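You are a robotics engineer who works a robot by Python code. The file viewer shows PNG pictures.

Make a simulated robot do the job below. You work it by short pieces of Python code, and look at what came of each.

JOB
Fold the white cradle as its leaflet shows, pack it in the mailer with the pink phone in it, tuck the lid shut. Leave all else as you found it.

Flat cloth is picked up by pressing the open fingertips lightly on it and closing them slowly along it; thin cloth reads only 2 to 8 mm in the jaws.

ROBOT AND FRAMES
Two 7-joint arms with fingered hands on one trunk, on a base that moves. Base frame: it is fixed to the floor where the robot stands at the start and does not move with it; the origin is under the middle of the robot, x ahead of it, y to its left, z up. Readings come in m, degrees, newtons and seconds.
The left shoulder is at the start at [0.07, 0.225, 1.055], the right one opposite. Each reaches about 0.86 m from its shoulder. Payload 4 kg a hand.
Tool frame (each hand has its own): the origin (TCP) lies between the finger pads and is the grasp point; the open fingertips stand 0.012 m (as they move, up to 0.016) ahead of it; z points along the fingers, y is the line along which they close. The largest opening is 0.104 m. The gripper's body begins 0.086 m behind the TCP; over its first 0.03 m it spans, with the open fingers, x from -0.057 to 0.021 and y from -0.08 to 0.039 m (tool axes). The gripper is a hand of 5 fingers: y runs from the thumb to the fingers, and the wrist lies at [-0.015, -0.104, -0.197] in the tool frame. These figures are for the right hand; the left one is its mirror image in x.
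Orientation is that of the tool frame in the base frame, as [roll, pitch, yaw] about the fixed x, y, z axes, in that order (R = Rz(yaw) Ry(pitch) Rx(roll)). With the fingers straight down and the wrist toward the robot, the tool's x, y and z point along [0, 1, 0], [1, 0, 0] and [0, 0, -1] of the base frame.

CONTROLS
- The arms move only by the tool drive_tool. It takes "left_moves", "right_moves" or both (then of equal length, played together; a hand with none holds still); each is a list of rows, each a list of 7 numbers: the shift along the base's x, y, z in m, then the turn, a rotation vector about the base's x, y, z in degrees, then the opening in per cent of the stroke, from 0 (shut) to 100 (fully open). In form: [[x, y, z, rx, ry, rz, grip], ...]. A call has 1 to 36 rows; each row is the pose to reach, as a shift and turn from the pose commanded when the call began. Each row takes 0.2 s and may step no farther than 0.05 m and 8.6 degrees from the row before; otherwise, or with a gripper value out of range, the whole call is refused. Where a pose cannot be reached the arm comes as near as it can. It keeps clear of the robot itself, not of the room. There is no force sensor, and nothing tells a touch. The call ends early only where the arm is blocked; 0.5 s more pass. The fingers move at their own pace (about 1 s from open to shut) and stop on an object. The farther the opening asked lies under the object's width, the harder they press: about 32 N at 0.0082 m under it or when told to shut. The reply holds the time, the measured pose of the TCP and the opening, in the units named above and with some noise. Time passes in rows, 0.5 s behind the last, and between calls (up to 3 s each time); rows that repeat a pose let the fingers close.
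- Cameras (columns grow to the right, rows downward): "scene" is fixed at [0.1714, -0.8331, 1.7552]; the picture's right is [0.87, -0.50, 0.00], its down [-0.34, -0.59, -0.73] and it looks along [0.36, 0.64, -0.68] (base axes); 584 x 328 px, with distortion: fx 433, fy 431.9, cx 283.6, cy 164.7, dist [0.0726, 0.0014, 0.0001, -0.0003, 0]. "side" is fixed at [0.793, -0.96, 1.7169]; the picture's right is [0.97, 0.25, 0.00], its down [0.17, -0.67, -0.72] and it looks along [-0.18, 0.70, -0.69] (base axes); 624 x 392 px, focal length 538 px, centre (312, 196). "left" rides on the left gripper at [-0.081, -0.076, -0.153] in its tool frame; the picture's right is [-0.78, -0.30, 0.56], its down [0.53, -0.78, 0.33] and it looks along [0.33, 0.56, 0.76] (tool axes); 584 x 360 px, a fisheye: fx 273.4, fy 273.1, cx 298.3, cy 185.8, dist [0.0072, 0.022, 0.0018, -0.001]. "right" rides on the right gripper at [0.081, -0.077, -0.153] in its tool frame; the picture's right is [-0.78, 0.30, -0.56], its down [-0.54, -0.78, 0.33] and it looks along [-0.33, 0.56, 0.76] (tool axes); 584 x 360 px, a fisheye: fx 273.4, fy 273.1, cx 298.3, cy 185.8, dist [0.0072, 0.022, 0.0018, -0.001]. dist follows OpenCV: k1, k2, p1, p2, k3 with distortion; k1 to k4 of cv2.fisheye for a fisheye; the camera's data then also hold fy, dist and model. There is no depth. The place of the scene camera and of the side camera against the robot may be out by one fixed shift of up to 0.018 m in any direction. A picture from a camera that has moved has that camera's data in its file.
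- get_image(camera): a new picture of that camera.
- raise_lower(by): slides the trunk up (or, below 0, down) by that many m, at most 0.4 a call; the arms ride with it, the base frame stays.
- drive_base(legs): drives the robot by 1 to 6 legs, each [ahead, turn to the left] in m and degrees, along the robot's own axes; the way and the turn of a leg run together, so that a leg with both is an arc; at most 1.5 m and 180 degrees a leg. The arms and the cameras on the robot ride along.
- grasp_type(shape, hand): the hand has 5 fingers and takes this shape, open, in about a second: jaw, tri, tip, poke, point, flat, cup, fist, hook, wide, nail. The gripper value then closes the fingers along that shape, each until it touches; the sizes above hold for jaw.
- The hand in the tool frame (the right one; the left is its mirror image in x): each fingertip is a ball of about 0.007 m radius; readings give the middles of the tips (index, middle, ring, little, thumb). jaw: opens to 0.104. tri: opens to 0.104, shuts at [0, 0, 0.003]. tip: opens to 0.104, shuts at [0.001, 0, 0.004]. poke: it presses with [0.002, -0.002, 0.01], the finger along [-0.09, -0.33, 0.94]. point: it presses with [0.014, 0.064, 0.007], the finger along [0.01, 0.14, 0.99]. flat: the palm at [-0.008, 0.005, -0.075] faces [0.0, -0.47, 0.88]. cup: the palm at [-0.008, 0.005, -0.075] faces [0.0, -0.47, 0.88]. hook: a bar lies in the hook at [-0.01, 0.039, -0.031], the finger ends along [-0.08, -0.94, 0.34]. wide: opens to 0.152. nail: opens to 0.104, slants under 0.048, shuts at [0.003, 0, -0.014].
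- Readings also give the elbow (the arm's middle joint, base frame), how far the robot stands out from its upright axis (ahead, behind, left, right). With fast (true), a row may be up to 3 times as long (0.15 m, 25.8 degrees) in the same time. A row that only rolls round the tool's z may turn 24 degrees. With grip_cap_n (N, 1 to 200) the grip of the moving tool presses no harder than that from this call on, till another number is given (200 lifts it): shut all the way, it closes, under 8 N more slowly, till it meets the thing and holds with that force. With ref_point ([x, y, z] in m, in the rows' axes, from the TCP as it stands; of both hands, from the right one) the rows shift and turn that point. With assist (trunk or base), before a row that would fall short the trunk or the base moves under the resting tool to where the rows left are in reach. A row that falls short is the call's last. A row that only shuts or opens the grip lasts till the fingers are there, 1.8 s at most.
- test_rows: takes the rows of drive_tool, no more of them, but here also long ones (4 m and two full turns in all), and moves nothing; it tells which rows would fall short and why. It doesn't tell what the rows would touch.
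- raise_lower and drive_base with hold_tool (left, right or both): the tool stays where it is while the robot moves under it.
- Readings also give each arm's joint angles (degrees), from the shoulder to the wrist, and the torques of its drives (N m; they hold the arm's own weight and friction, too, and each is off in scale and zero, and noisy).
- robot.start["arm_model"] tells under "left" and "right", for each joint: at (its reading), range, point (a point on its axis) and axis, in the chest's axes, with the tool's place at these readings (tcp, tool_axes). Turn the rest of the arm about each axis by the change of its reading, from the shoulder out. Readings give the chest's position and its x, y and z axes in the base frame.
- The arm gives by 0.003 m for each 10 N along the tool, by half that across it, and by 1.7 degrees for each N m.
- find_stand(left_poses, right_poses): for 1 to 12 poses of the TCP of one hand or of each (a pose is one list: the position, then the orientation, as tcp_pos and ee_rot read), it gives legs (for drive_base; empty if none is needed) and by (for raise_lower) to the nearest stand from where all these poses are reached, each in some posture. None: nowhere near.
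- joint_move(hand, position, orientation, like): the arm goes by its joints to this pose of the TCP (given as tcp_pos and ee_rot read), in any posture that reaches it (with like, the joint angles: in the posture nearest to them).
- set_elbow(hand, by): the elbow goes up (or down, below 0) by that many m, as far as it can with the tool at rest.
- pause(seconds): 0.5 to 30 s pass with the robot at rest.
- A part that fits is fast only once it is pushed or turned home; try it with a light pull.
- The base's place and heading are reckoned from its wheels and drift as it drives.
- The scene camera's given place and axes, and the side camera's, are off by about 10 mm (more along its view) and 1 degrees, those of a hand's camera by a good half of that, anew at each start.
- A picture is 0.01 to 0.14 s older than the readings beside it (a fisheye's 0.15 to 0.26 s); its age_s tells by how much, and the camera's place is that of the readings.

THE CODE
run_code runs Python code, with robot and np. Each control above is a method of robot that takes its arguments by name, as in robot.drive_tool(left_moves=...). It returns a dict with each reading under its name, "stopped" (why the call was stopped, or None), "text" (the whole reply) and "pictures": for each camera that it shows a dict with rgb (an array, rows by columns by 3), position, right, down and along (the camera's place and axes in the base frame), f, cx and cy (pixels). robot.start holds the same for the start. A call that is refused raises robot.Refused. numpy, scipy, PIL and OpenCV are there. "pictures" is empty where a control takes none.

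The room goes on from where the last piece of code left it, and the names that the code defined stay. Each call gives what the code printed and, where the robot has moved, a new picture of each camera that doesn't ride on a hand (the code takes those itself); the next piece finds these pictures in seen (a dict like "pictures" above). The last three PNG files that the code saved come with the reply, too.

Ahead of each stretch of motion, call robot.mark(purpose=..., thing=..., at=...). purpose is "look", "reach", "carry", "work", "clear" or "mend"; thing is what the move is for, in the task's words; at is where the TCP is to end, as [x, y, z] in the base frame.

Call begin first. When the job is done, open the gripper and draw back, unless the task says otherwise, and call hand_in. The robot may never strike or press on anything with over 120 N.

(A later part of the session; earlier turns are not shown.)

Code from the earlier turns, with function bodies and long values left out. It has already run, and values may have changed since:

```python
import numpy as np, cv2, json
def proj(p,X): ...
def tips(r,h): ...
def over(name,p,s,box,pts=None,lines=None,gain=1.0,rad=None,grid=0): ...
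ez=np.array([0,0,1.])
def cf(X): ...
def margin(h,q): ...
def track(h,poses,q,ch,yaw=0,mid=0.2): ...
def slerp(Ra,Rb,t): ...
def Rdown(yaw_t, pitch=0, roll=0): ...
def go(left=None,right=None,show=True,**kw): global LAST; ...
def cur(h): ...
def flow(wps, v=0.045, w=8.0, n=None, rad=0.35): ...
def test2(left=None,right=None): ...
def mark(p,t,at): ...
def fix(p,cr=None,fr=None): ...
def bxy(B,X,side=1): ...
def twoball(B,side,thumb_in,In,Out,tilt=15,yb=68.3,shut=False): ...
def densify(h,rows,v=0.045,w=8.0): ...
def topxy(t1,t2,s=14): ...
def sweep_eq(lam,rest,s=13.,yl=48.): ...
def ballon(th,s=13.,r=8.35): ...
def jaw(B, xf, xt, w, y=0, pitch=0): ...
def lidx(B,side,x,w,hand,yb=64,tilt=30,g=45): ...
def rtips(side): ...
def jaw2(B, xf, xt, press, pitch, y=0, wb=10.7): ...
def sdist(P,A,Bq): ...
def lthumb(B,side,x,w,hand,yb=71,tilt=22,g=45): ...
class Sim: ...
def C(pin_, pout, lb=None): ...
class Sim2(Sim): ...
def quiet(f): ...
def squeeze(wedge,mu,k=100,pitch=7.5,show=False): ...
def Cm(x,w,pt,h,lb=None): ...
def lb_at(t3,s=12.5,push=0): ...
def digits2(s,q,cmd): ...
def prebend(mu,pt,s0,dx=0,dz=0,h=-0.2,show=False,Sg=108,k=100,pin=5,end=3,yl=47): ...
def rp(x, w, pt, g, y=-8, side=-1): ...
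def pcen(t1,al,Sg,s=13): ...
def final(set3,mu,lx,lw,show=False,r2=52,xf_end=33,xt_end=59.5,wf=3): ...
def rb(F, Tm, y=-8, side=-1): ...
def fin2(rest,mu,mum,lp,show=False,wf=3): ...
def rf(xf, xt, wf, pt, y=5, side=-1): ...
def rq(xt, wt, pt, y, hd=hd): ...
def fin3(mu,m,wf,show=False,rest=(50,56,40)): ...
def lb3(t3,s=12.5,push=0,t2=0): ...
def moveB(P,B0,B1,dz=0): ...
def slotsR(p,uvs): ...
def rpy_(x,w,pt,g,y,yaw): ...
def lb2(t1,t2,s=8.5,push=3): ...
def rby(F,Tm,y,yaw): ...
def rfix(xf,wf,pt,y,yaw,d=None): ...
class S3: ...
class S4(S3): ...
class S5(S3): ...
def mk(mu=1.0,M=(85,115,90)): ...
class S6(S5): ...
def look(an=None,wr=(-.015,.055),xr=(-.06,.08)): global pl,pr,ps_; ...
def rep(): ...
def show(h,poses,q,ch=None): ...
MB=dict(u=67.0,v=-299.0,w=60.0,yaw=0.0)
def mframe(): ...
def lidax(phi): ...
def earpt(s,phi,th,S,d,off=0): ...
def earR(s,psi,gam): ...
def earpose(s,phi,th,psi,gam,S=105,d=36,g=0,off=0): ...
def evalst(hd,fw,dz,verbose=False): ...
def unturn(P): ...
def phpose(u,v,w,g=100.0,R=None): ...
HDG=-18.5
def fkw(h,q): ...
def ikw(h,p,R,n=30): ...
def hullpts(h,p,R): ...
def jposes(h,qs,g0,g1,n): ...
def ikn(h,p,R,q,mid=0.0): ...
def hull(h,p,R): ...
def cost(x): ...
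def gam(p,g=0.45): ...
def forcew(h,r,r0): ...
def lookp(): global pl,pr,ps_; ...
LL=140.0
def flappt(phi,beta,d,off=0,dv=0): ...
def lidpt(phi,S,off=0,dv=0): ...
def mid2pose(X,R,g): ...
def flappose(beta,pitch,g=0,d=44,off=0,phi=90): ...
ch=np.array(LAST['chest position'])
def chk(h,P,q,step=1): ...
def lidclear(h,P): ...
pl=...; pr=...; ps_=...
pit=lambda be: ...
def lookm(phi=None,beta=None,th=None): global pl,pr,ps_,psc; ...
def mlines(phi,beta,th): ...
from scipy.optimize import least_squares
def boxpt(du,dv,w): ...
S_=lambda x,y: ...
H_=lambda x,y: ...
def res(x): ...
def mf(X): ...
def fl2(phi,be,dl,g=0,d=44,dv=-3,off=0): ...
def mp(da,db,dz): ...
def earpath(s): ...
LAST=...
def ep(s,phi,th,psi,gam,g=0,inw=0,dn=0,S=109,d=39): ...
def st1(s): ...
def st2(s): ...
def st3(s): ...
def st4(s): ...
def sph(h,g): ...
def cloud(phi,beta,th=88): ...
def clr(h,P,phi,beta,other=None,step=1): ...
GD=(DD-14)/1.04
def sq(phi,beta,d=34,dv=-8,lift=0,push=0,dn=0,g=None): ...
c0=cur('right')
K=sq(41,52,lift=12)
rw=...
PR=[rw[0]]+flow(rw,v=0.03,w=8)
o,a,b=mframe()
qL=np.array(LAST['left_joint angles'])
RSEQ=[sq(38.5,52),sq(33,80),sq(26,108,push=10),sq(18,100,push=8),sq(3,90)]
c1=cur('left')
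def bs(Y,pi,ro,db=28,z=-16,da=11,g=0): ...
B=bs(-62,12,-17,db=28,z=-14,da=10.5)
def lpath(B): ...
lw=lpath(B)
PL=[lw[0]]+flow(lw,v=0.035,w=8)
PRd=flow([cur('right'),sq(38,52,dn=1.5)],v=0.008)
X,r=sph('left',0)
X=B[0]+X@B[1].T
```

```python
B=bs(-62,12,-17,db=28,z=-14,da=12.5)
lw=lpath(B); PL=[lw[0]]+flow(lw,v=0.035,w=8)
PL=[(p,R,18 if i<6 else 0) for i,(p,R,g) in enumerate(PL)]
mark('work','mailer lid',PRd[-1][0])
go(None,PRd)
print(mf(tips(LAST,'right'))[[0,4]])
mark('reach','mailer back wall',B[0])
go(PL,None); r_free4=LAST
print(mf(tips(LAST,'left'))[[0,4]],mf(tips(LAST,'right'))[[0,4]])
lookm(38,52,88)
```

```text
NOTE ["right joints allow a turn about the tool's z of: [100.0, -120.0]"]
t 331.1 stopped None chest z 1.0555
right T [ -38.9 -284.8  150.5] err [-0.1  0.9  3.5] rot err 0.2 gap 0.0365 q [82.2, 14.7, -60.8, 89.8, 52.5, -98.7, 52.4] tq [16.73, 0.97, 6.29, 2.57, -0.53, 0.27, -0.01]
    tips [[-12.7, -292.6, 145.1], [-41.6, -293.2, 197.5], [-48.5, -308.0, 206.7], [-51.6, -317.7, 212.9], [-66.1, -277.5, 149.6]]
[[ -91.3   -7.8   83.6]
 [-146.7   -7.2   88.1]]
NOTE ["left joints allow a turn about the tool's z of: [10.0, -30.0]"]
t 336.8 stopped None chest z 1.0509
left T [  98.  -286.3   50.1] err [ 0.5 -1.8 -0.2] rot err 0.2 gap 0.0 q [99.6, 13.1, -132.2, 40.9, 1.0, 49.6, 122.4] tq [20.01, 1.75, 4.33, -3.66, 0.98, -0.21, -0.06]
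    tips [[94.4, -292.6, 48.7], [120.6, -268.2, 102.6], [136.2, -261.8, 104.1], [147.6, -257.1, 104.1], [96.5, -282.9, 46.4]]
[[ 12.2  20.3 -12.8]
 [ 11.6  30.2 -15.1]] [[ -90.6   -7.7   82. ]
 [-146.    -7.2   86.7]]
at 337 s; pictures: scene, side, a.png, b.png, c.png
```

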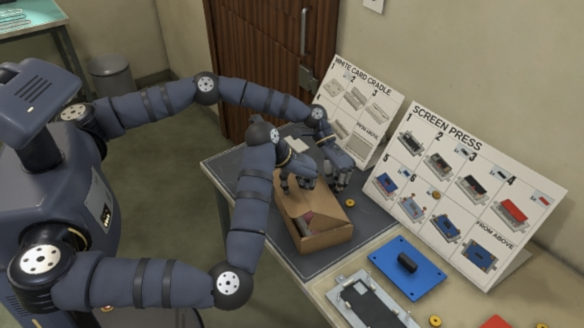

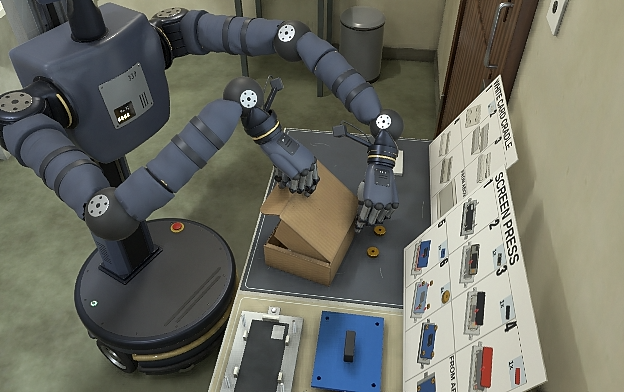

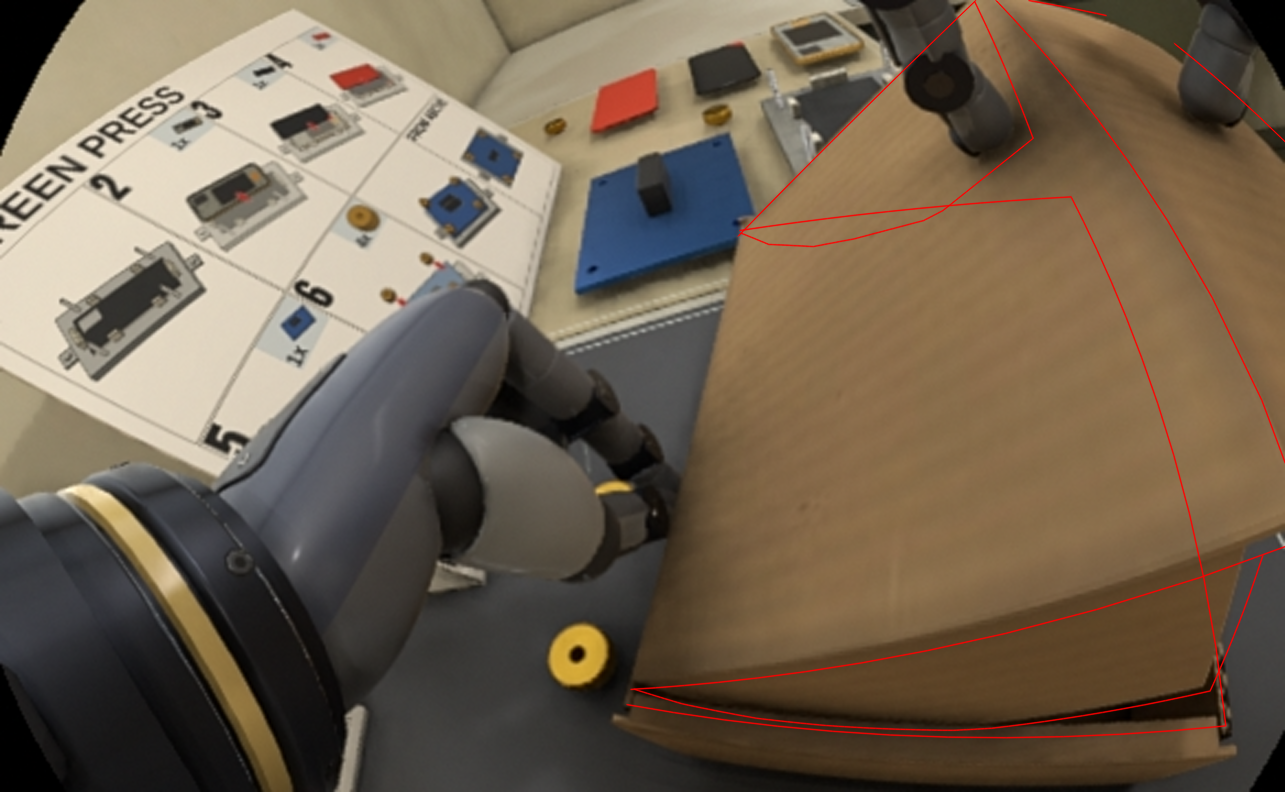

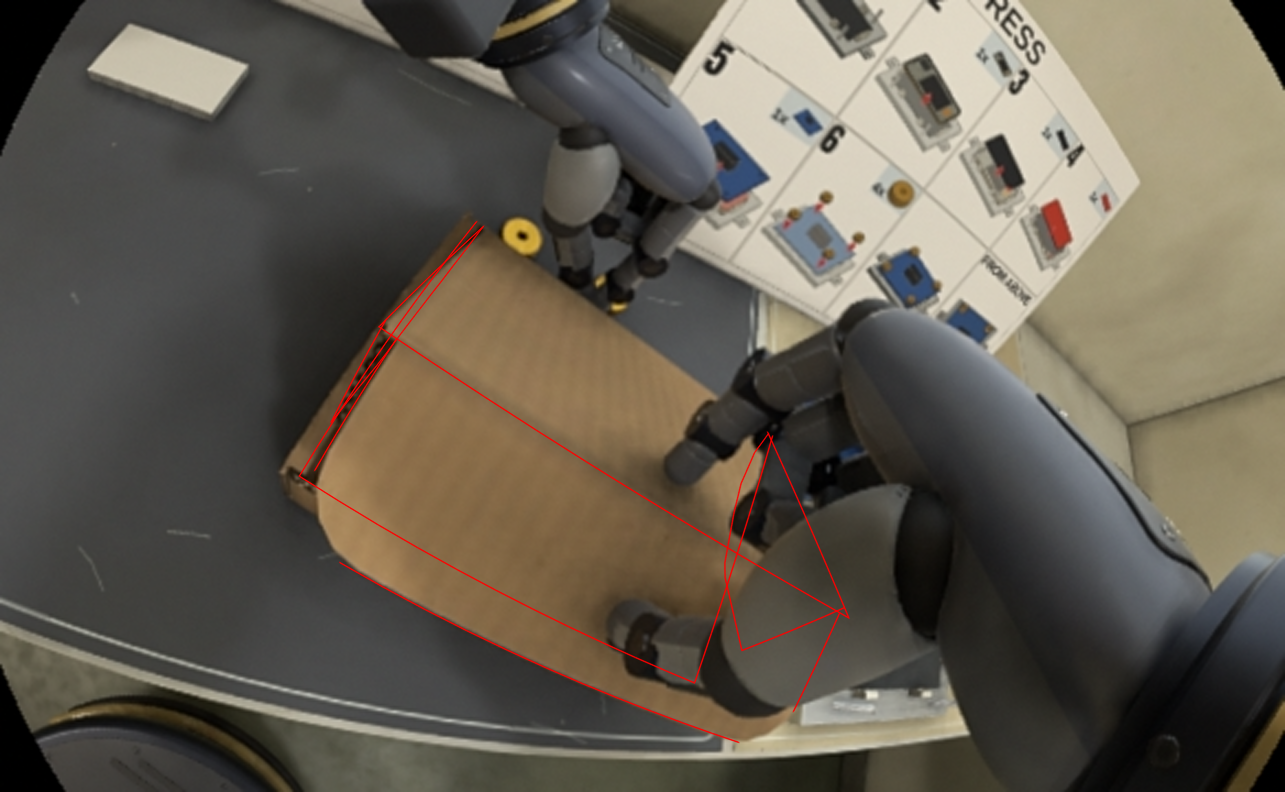

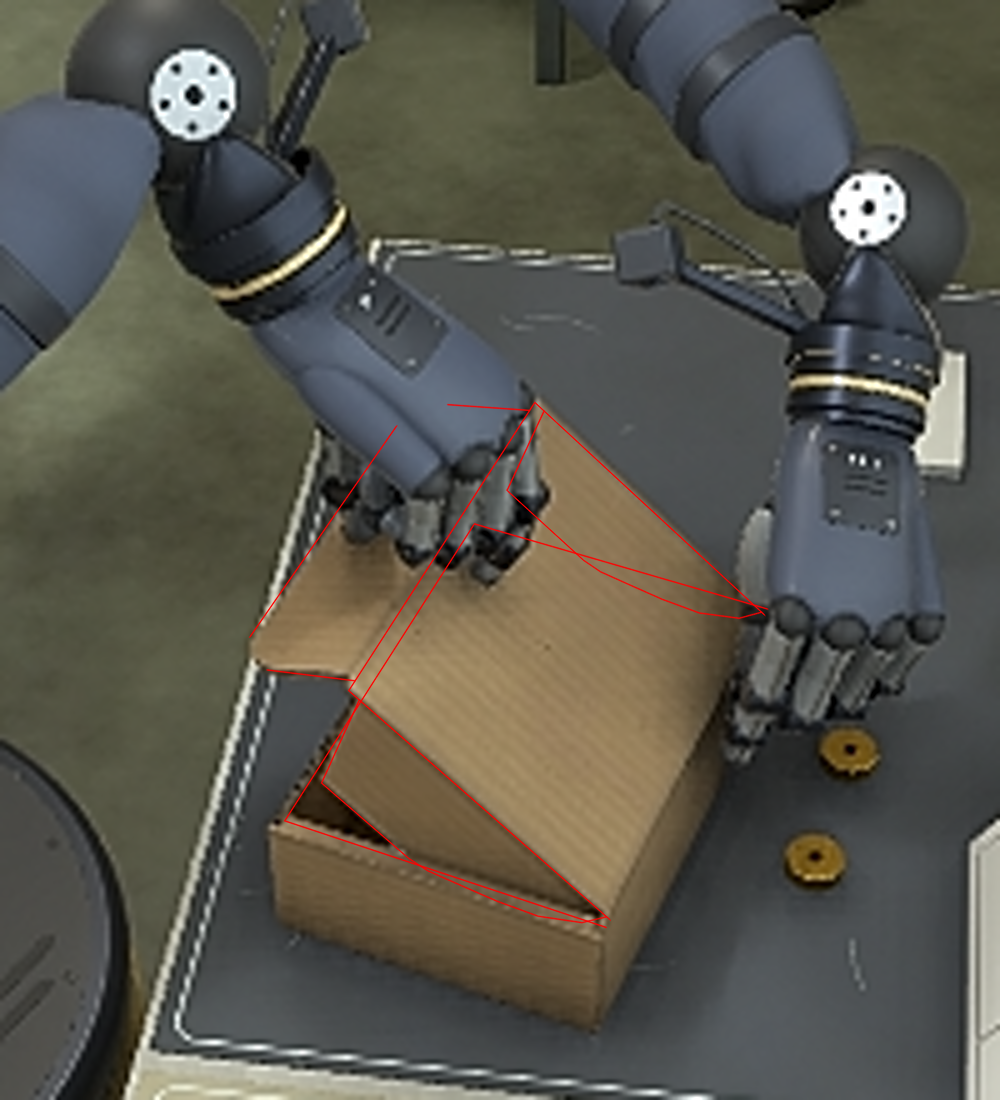

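```python
PR=flow([cur('right'),sq(36.5,68,push=1,dn=2),sq(33.5,86,push=3,dn=2),sq(30,104,push=6,dn=2)],v=0.007,w=4)
cL=cur('left'); PL=flow([cL,(cL[0]-0.005*a,cL[1],0)],n=len(PR))
print(len(PR))
if test2(PL,PR):
    mark('work','mailer lid tuck flap',PR[-1][0])
    go(PL,PR)
    print(mf(tips(LAST,'left'))[[0,4]],mf(tips(LAST,'right'))[[0,4]],LAST['right_fingertips'],LAST['left_fingertips'])
    lookm(30,102,88)
```

```text
9
9 rows: every row is in reach
NOTE ["left joints allow a turn about the tool's z of: [10.0, -30.0]", "right joints allow a turn about the tool's z of: [110.0, -220.0]"]
t 339.0 stopped None chest z 1.0543
left T [  95.2 -282.6   51.6] err [2.5 0.6 1.3] rot err 0.1 gap 0.0 q [98.5, 15.3, -126.3, 43.3, -6.5, 48.3, 125.3] tq [18.86, 0.49, 4.55, -1.94, 0.94, 0.61, 0.08]
    tips [[93.3, -288.8, 50.2], [117.8, -264.3, 104.0], [133.4, -258.0, 105.5], [144.8, -253.2, 105.6], [96.3, -279.4, 48.5]]
right T [ -31.3 -286.4  116.1] err [-1.2  1.7  3.5] rot err 0.5 gap 0.0429 q [71.9, 23.3, -68.6, 110.8, 22.3, -85.1, 65.2] tq [14.89, 0.99, 6.65, 1.63, -1.23, 0.37, -0.05]
    tips [[-5.7, -293.8, 123.9], [-54.9, -289.1, 157.6], [-65.8, -302.4, 164.2], [-71.2, -311.8, 169.9], [-57.4, -280.6, 100.3]]
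[[ 10.   23.7 -11.3]
 [ 10.5  33.5 -13. ]] [[ -84.1   -7.1   62.4]
 [-137.5   -7.9   38.8]] [[-0.0006, 0.0276, 0.0035], [-0.0089, -0.0037, -0.0468], [-0.0246, -0.0076, -0.0556], [-0.0352, -0.0079, -0.0619], [-0.0011, -0.0308, 0.0039]] [[-0.0023, 0.0052, 0.0034], [0.0092, -0.0017, -0.0592], [0.0245, -0.0041, -0.066], [0.036, -0.0061, -0.07], [0.0024, -0.0034, 0.0018]]
at 339 s; pictures: scene, side, a.png, b.png, c.png
```

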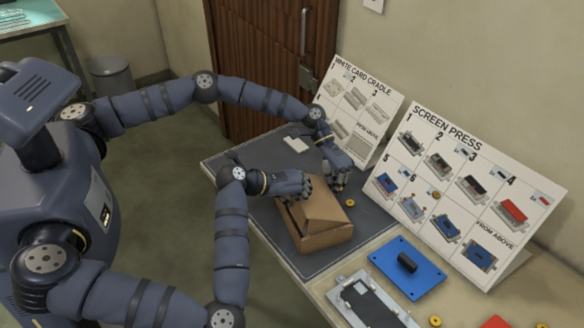

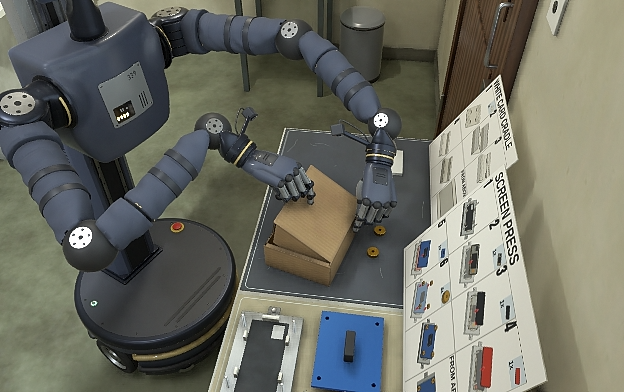

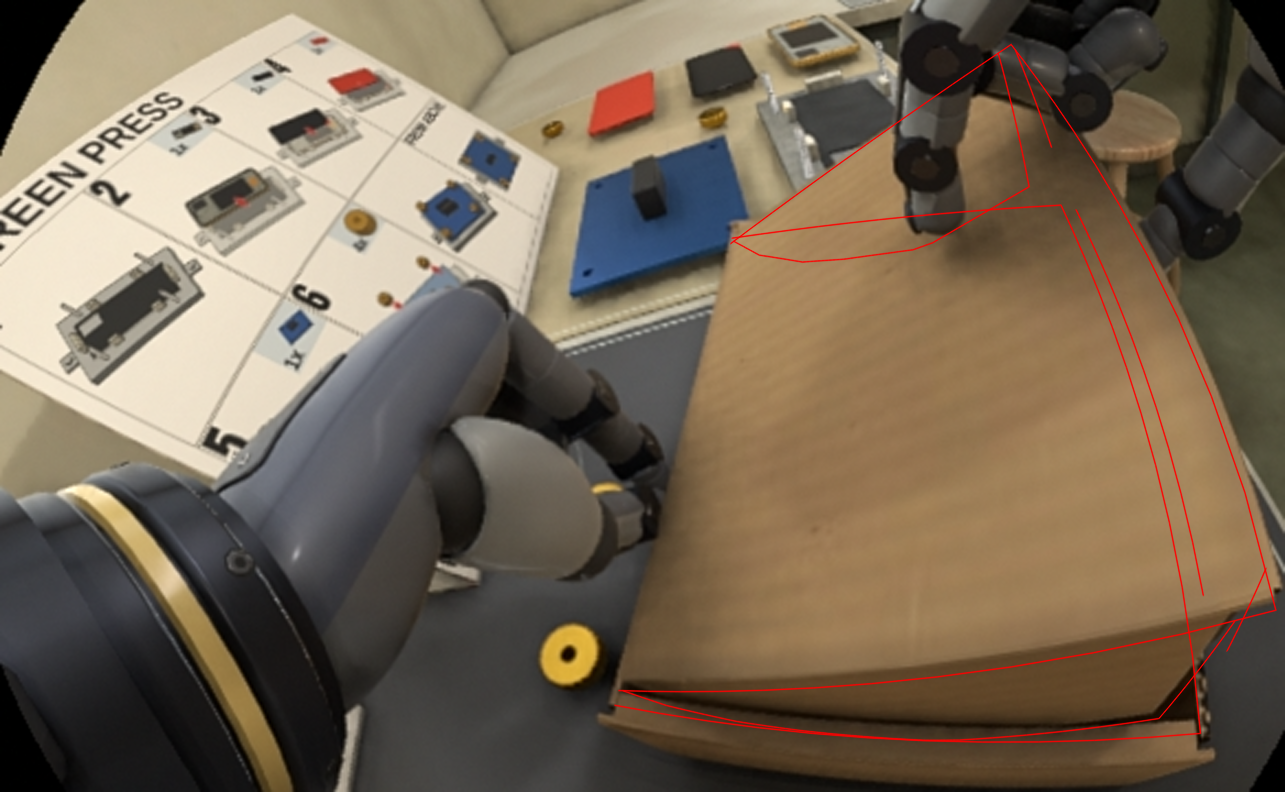

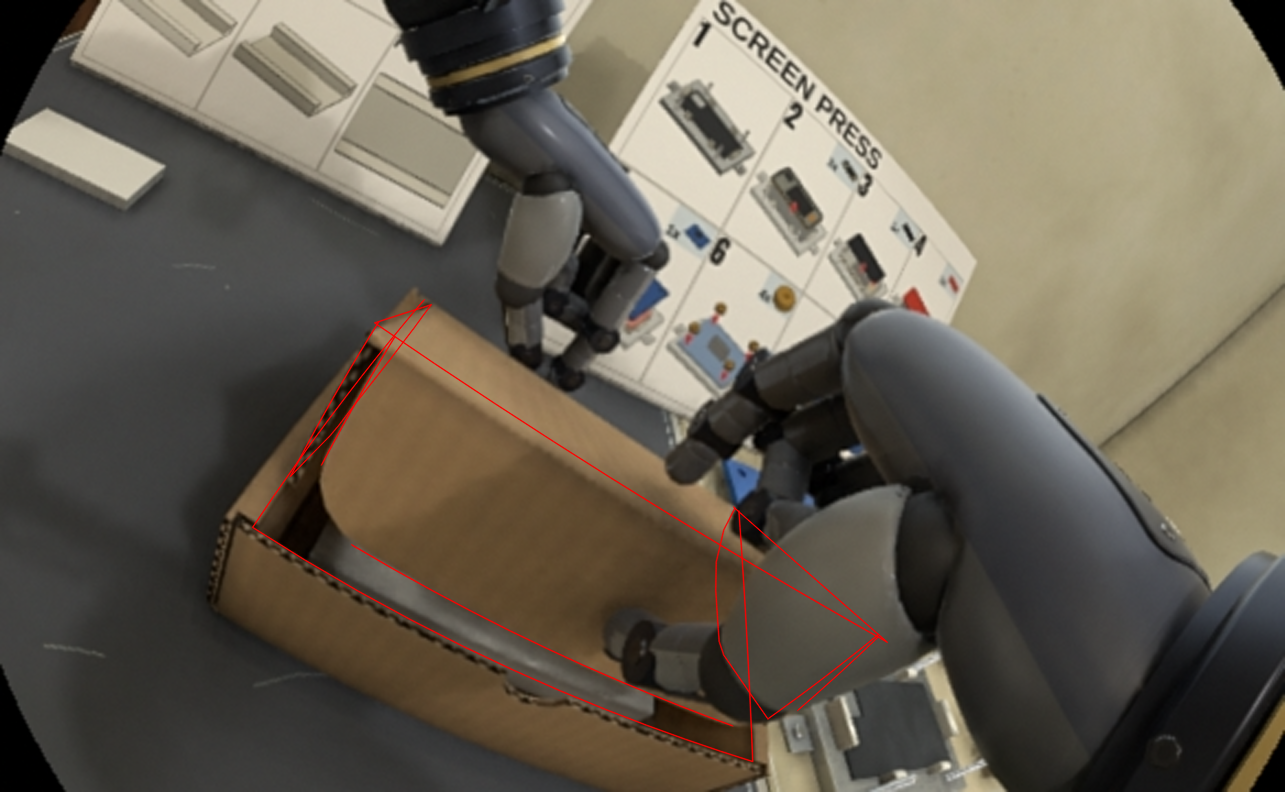

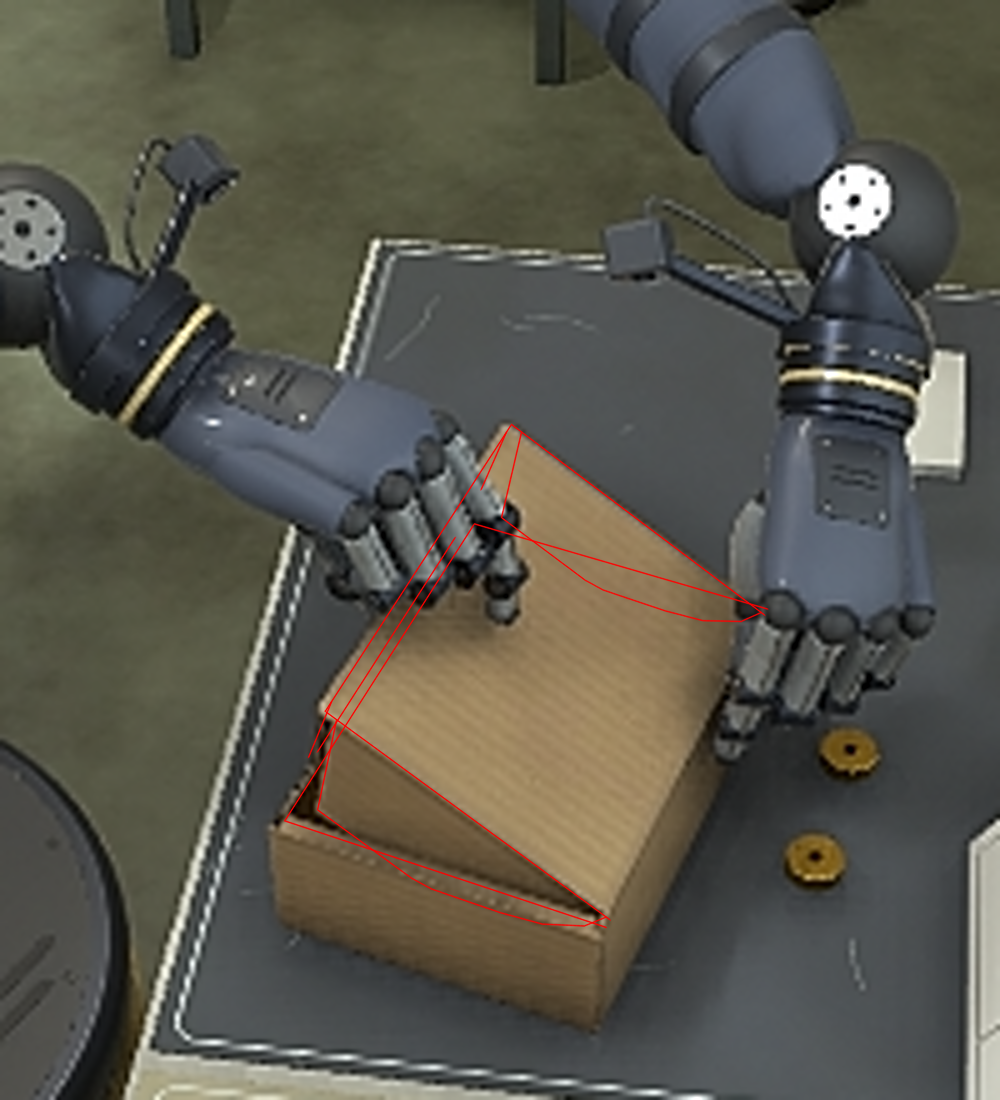

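```python
cams={'s':fix(ps_),'l':fix(pl),'r':fix(pr)}
def dline(c,A,B,uv):
    t=np.linspace(0,1,200)[:,None]; U=proj(cams[c],A*(1-t)+B*t); d=np.linalg.norm(U-np.array(uv),axis=1); k=min(max(d.argmin(),1),198)
    tv=U[k+1]-U[k-1]; tv/=np.linalg.norm(tv); return np.cross(tv,np.array(uv)-U[k])
over('a.png',fix(pr),4,(80,120,380,360),None,gain=1.5)
MBs=dict(MB)
def res2(x):
    MB.update(u=x[0],v=x[1],yaw=x[2],w=x[5]); ph,be=x[3:5]; r=[]
    for uv in ((370,553),(500,625),(625,684)): r.append(dline('r',flappt(ph,be,57,1.8,-90),flappt(ph,be,57,1.8,90),H_(*uv)))
    for uv in ((260,533),(400,617),(620,722),(750,772)): r.append(dline('r',mp(-143.4,-110,0),mp(-143.4,110,0),H_(*uv)))
    for uv in ((400,352),(560,455),(700,538)): r.append(dline('r',lidpt(ph,LL+1,1,-92),lidpt(ph,LL+1,1,92),H_(*uv)))
    for c,X,uv in (('s',lidpt(ph,LL,1.8,-92.7),S_(322,708)),('s',lidpt(ph,LL,1.8,92.7),S_(513,422)),('s',mp(-145.2,-105.8,0),S_(270,826)),('l',lidpt(ph,LL,1.8,92.7),H_(1277,588)),('r',mp(-145.2,105.8,0),H_(228,518)),('r',mp(2,105.8,0),H_(417,289))):
        r+=list(proj(cams[c],X)[0]-np.array(uv))
    return np.array(r)
s=least_squares(res2,[MB['u'],MB['v'],MB['yaw'],28,104,61.5],diff_step=1e-3); print(s.x,np.round(res2(s.x),1)); print('tip',mf(flappt(s.x[3],s.x[4],57,1.85)),'thumb',mf(tips(LAST,'right'))[[0,4]])
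over('b.png',fix(pr),4,(80,120,380,360),None,lines=mlines(s.x[3],s.x[4],88),gain=1.5)
MBf=dict(MB); MB.update(MBs)
```

```text
[  75.3128 -312.6118  -15.9002   28.5218  106.8926   63.2051] [ 0.  -0.   0.   0.6  0.5 -0.5 -2.1 -1.7 -0.3  1.4 -1.8  0.5 -1.6  0.6 -2.7  0.9 -0.3  0.5 -0.7  0.5  0.3 -0.5]
tip [[-136.3   -0.    11.4]] thumb [[ -83.    -4.1   60.7]
 [-136.4   -5.6   37.1]]
at 339 s; pictures: a.png, b.png
```

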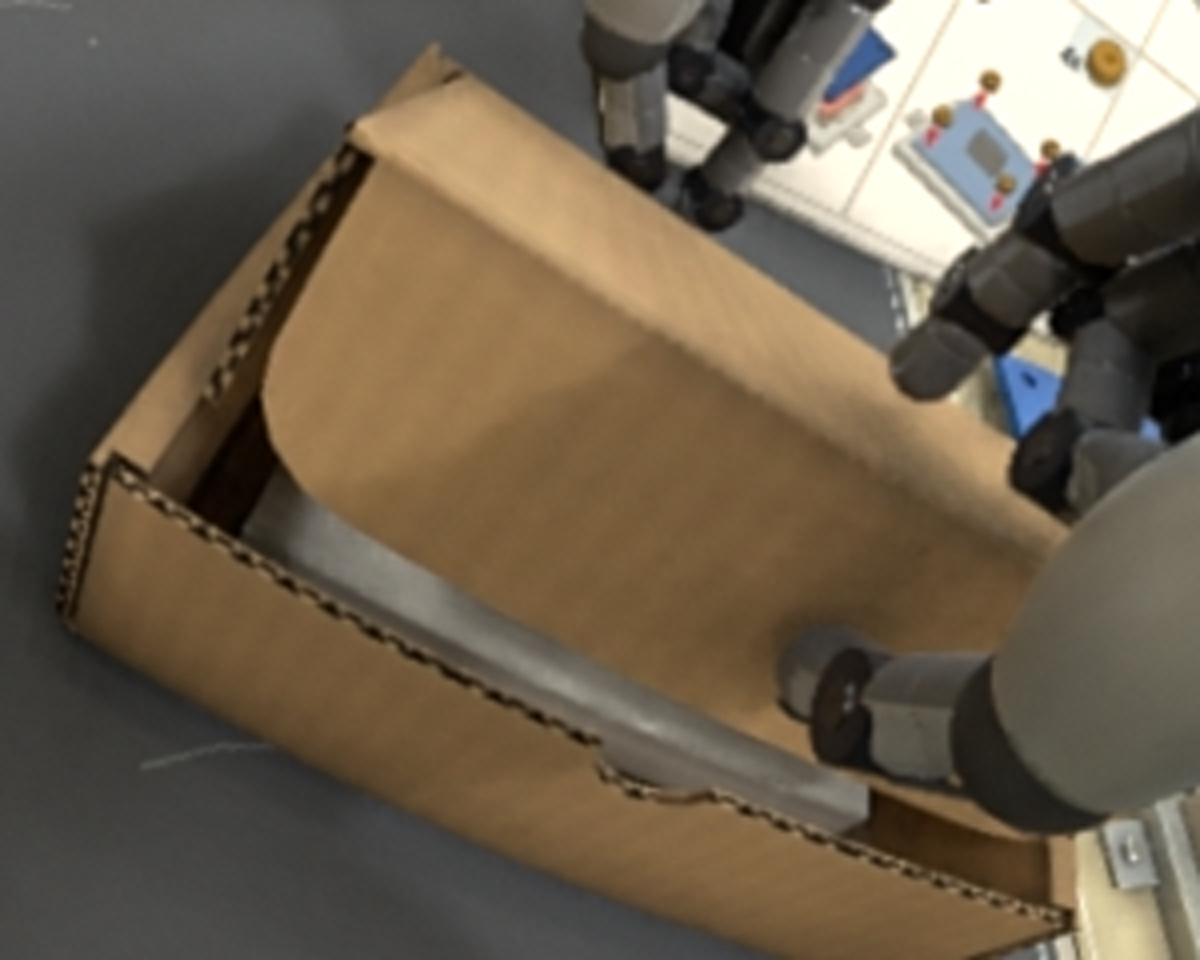

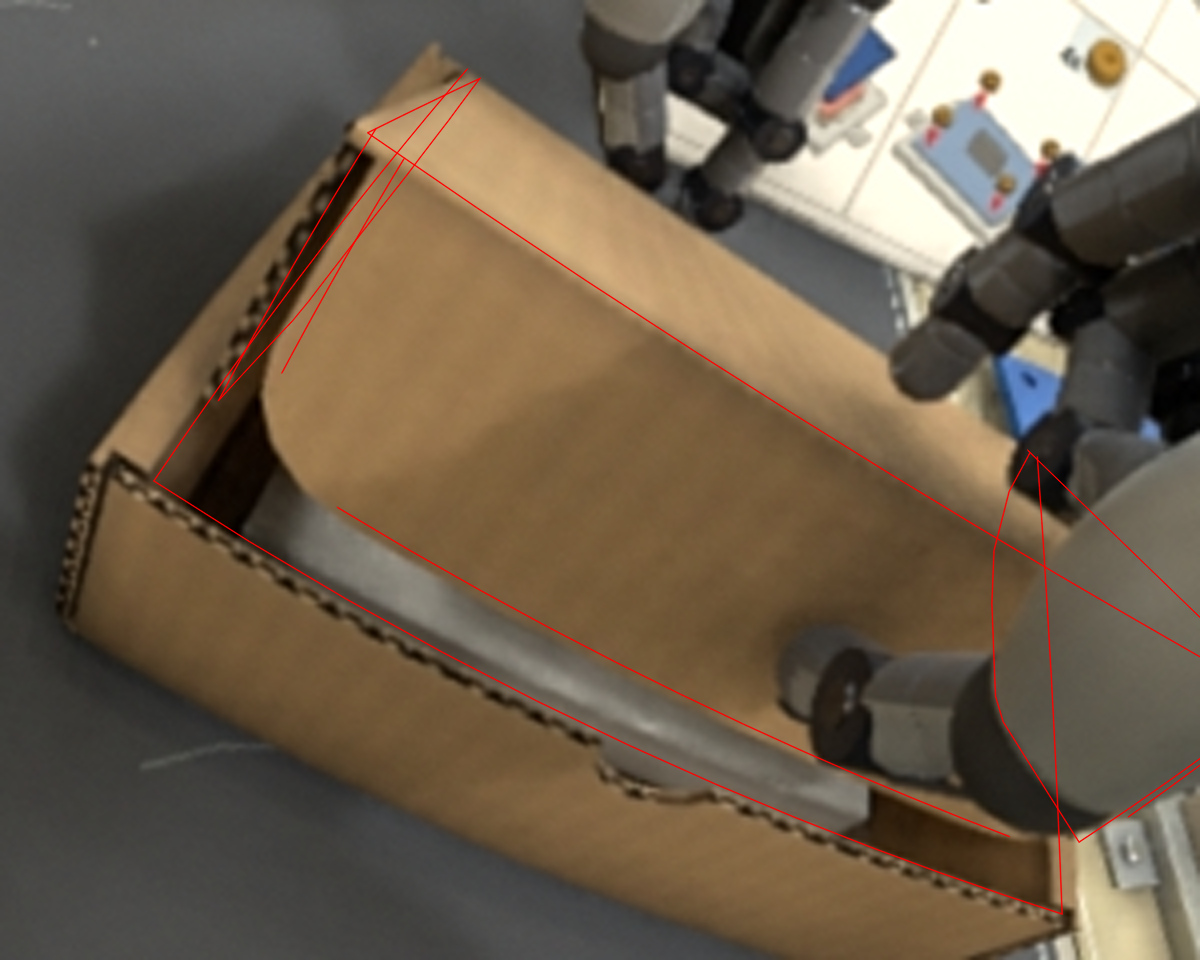

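```python
PR=flow([cur('right'),sq(25,105,push=6,dn=2),sq(19,101,push=5,dn=2.5)],v=0.006,w=4)
print(len(PR)); clr('right',PR[-1:],18,102)
if test2(None,PR):
    mark('work','mailer lid',PR[-1][0])
    go(None,PR)
    print(mf(tips(LAST,'left'))[[0,4]],mf(tips(LAST,'right'))[[0,4]],LAST['right_fingertips'])
    lookm(18,102,88)
```

```text
6
0 [-119.9   -8.    28.3] g 38 clr -4 sph 5 flap 
6 rows: every row is in reach
NOTE ["right joints allow a turn about the tool's z of: [50.0, -250.0]"]
t 340.7 stopped None chest z 1.0508
right T [ -40.8 -285.    91.7] err [-0.4  0.3  2. ] rot err 0.3 gap 0.0407 q [66.5, 26.5, -74.4, 117.2, 4.5, -81.7, 72.8] tq [14.96, 1.33, 6.86, 2.27, -0.97, 0.4, -0.1]
    tips [[-16.0, -292.0, 104.6], [-71.6, -285.8, 128.2], [-83.6, -298.8, 133.3], [-90.1, -308.1, 138.4], [-60.3, -279.9, 73.8]]
[[  9.8  24.2 -11.2]
 [ 10.5  32.2 -12.1]] [[ -94.6   -8.1   43.1]
 [-140.5   -8.    12.3]] [[-0.0003, 0.0286, 0.0039], [-0.0089, -0.0037, -0.0468], [-0.0246, -0.0076, -0.0556], [-0.0352, -0.0079, -0.0619], [-0.0001, -0.0267, 0.0034]]
at 341 s; pictures: scene, side, a.png, b.png, c.png
```

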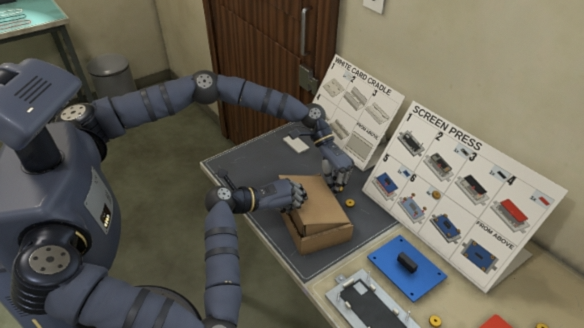

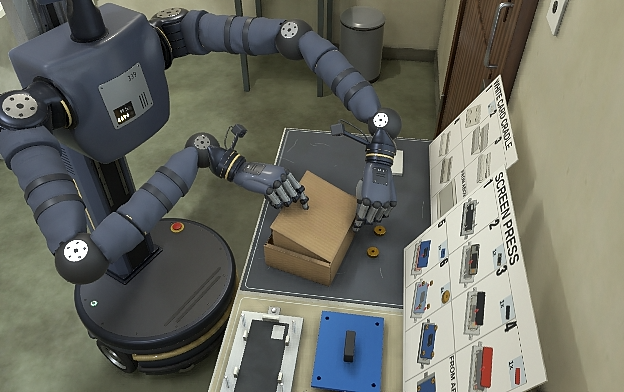

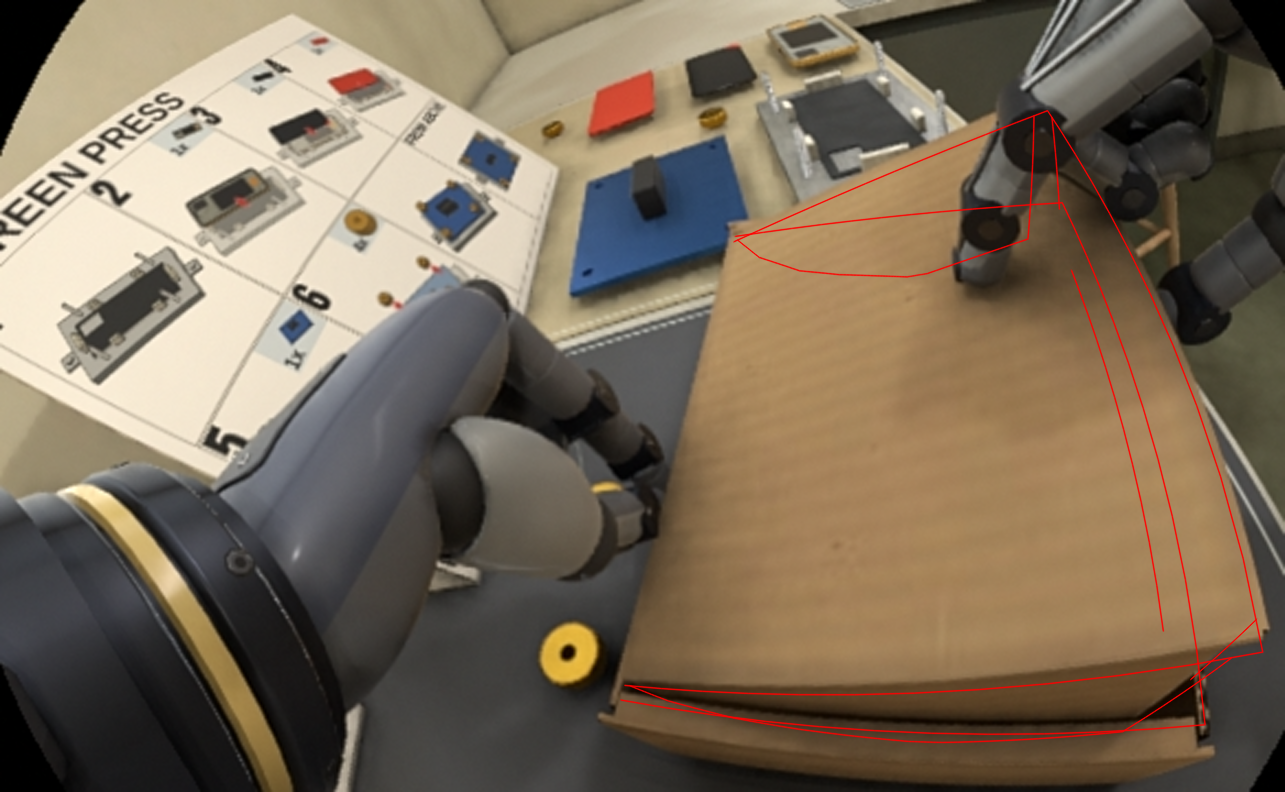

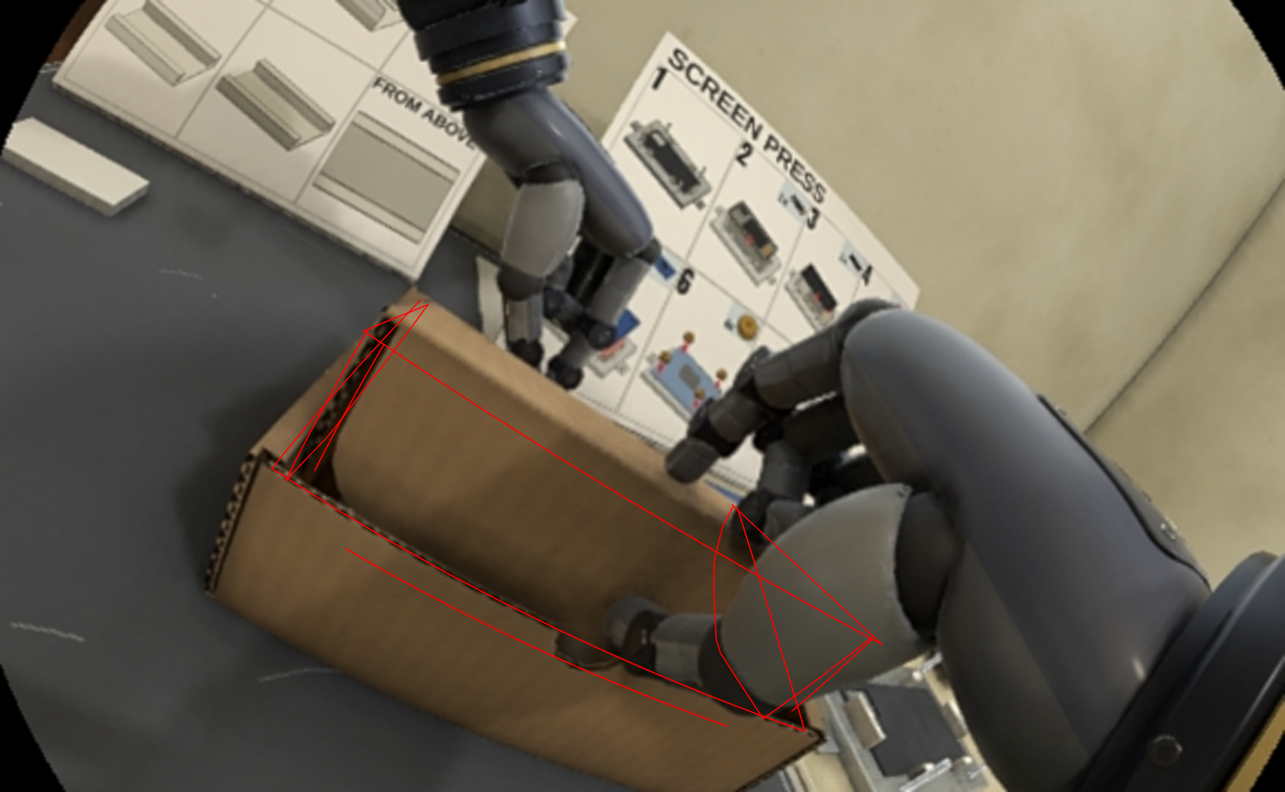

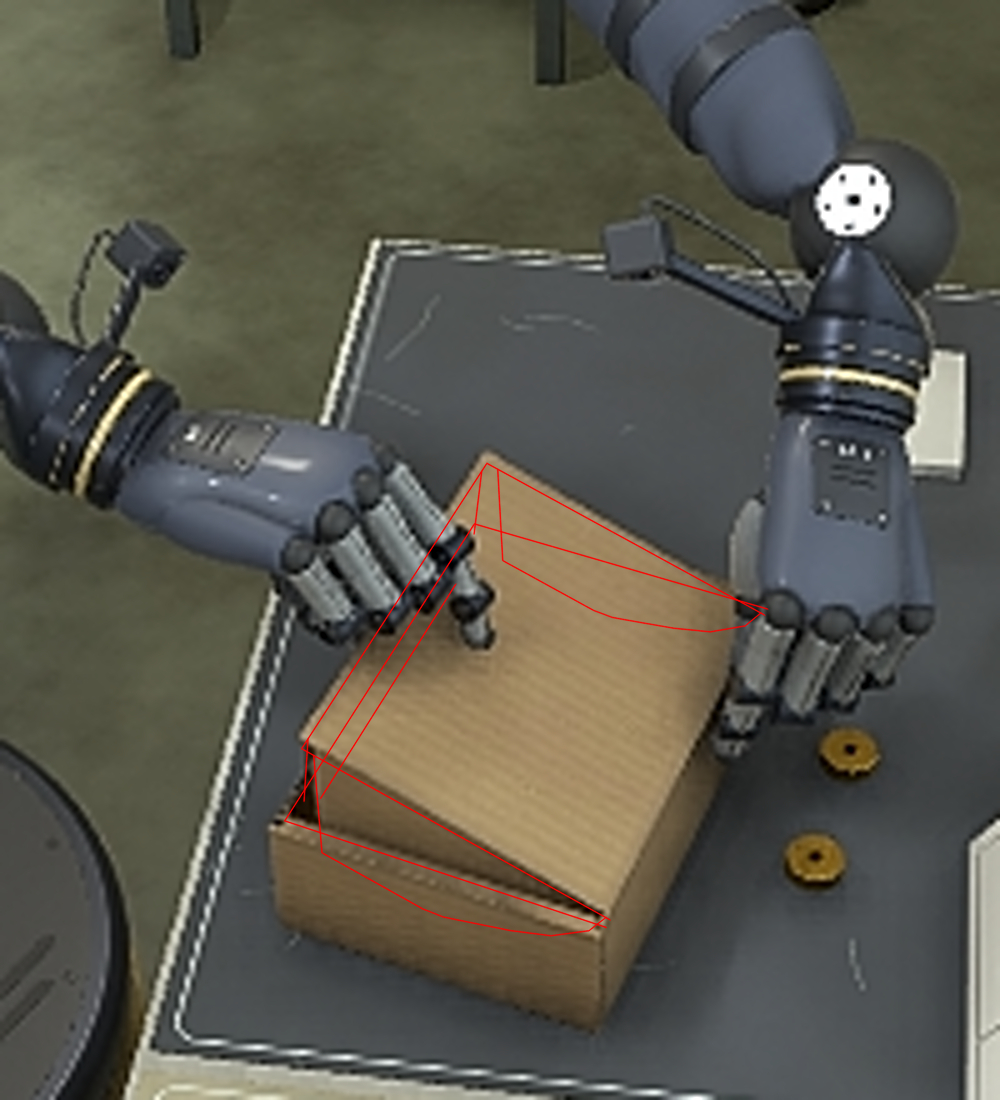

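```python
def pr_(phi,pitch,g,dn,s=104,dv=-8):
    R=Rdown(MB['yaw'],pitch); return (lidpt(phi,s,8.5,dv)-dn/1000*ez-R@np.array([0,(7+0.52*g)/1000,.0035]),R,g)
print(mf(cur('right')[0]),mf(pr_(19.5,34,GD,2.5)[0]))
PR=[pr_(19,30,GD,3),pr_(18,24,GD,3.5),pr_(17,19,47,4),pr_(15.5,15,56,4.5)]+[pr_(ph,pi,56,dn) for ph,pi,dn in ((13,13,5),(10,12,5),(7,11,5.5),(4,10,6),(1.5,10,6),(0,10,7))]
for p,ph in zip(PR,(19,18,17,15.5,13,10,7,4,1.5,0)):
    print(ph,mf(p[0]+p[1]@np.array([0,-(7+.52*p[2])/1000,.003])))
if test2(None,PR):
    mark('work','mailer lid',PR[-1][0])
    go(None,PR)
    print(mf(tips(LAST,'left'))[[0,4]],mf(tips(LAST,'right'))[[0,4]],LAST['right_fingertips'])
    lookm(0,90,88)
```

```text
[[-119.9   -8.    28.3]] [[-119.5   -8.    28. ]]
19 [[-142.6   -8.    12.3]]
18 [[-145.8   -8.    15.2]]
17 [[-156.6   -8.    14.5]]
15.5 [[-167.9   -8.    13.3]]
13 [[-169.9   -8.    10.9]]
10 [[-171.7   -8.     6.9]]
7 [[-173.2   -8.     2.3]]
4 [[-174.4   -8.    -2.3]]
1.5 [[-175.    -8.    -6.8]]
0 [[-175.2   -8.   -10.6]]
10 rows: every row is in reach
NOTE ["right joints allow a turn about the tool's z of: [120.0, -220.0]"]
t 343.4 stopped None chest z 1.0487
right T [ -57.5 -278.5   64.6] err [2.5 1.5 4.4] rot err 0.7 gap 0.0606 q [70.3, 22.9, -68.8, 109.3, 32.3, -89.0, 64.1] tq [13.19, 1.34, 5.15, 2.79, 0.12, -0.39, -0.12]
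    tips [[-21.5, -288.2, 67.7], [-71.7, -283.8, 109.9], [-81.0, -297.5, 117.9], [-85.2, -307.4, 124.0], [-92.1, -269.0, 54.5]]
[[  8.5  23.6 -11.4]
 [  9.3  31.7 -12.2]] [[-100.9   -5.8    6.2]
 [-174.    -5.9   -7. ]] [[-0.0001, 0.0372, 0.0039], [-0.0089, -0.0037, -0.0468], [-0.0246, -0.0076, -0.0556], [-0.0352, -0.0079, -0.0619], [0.0002, -0.0371, 0.0033]]
at 343 s; pictures: scene, side, a.png, b.png, c.png
```

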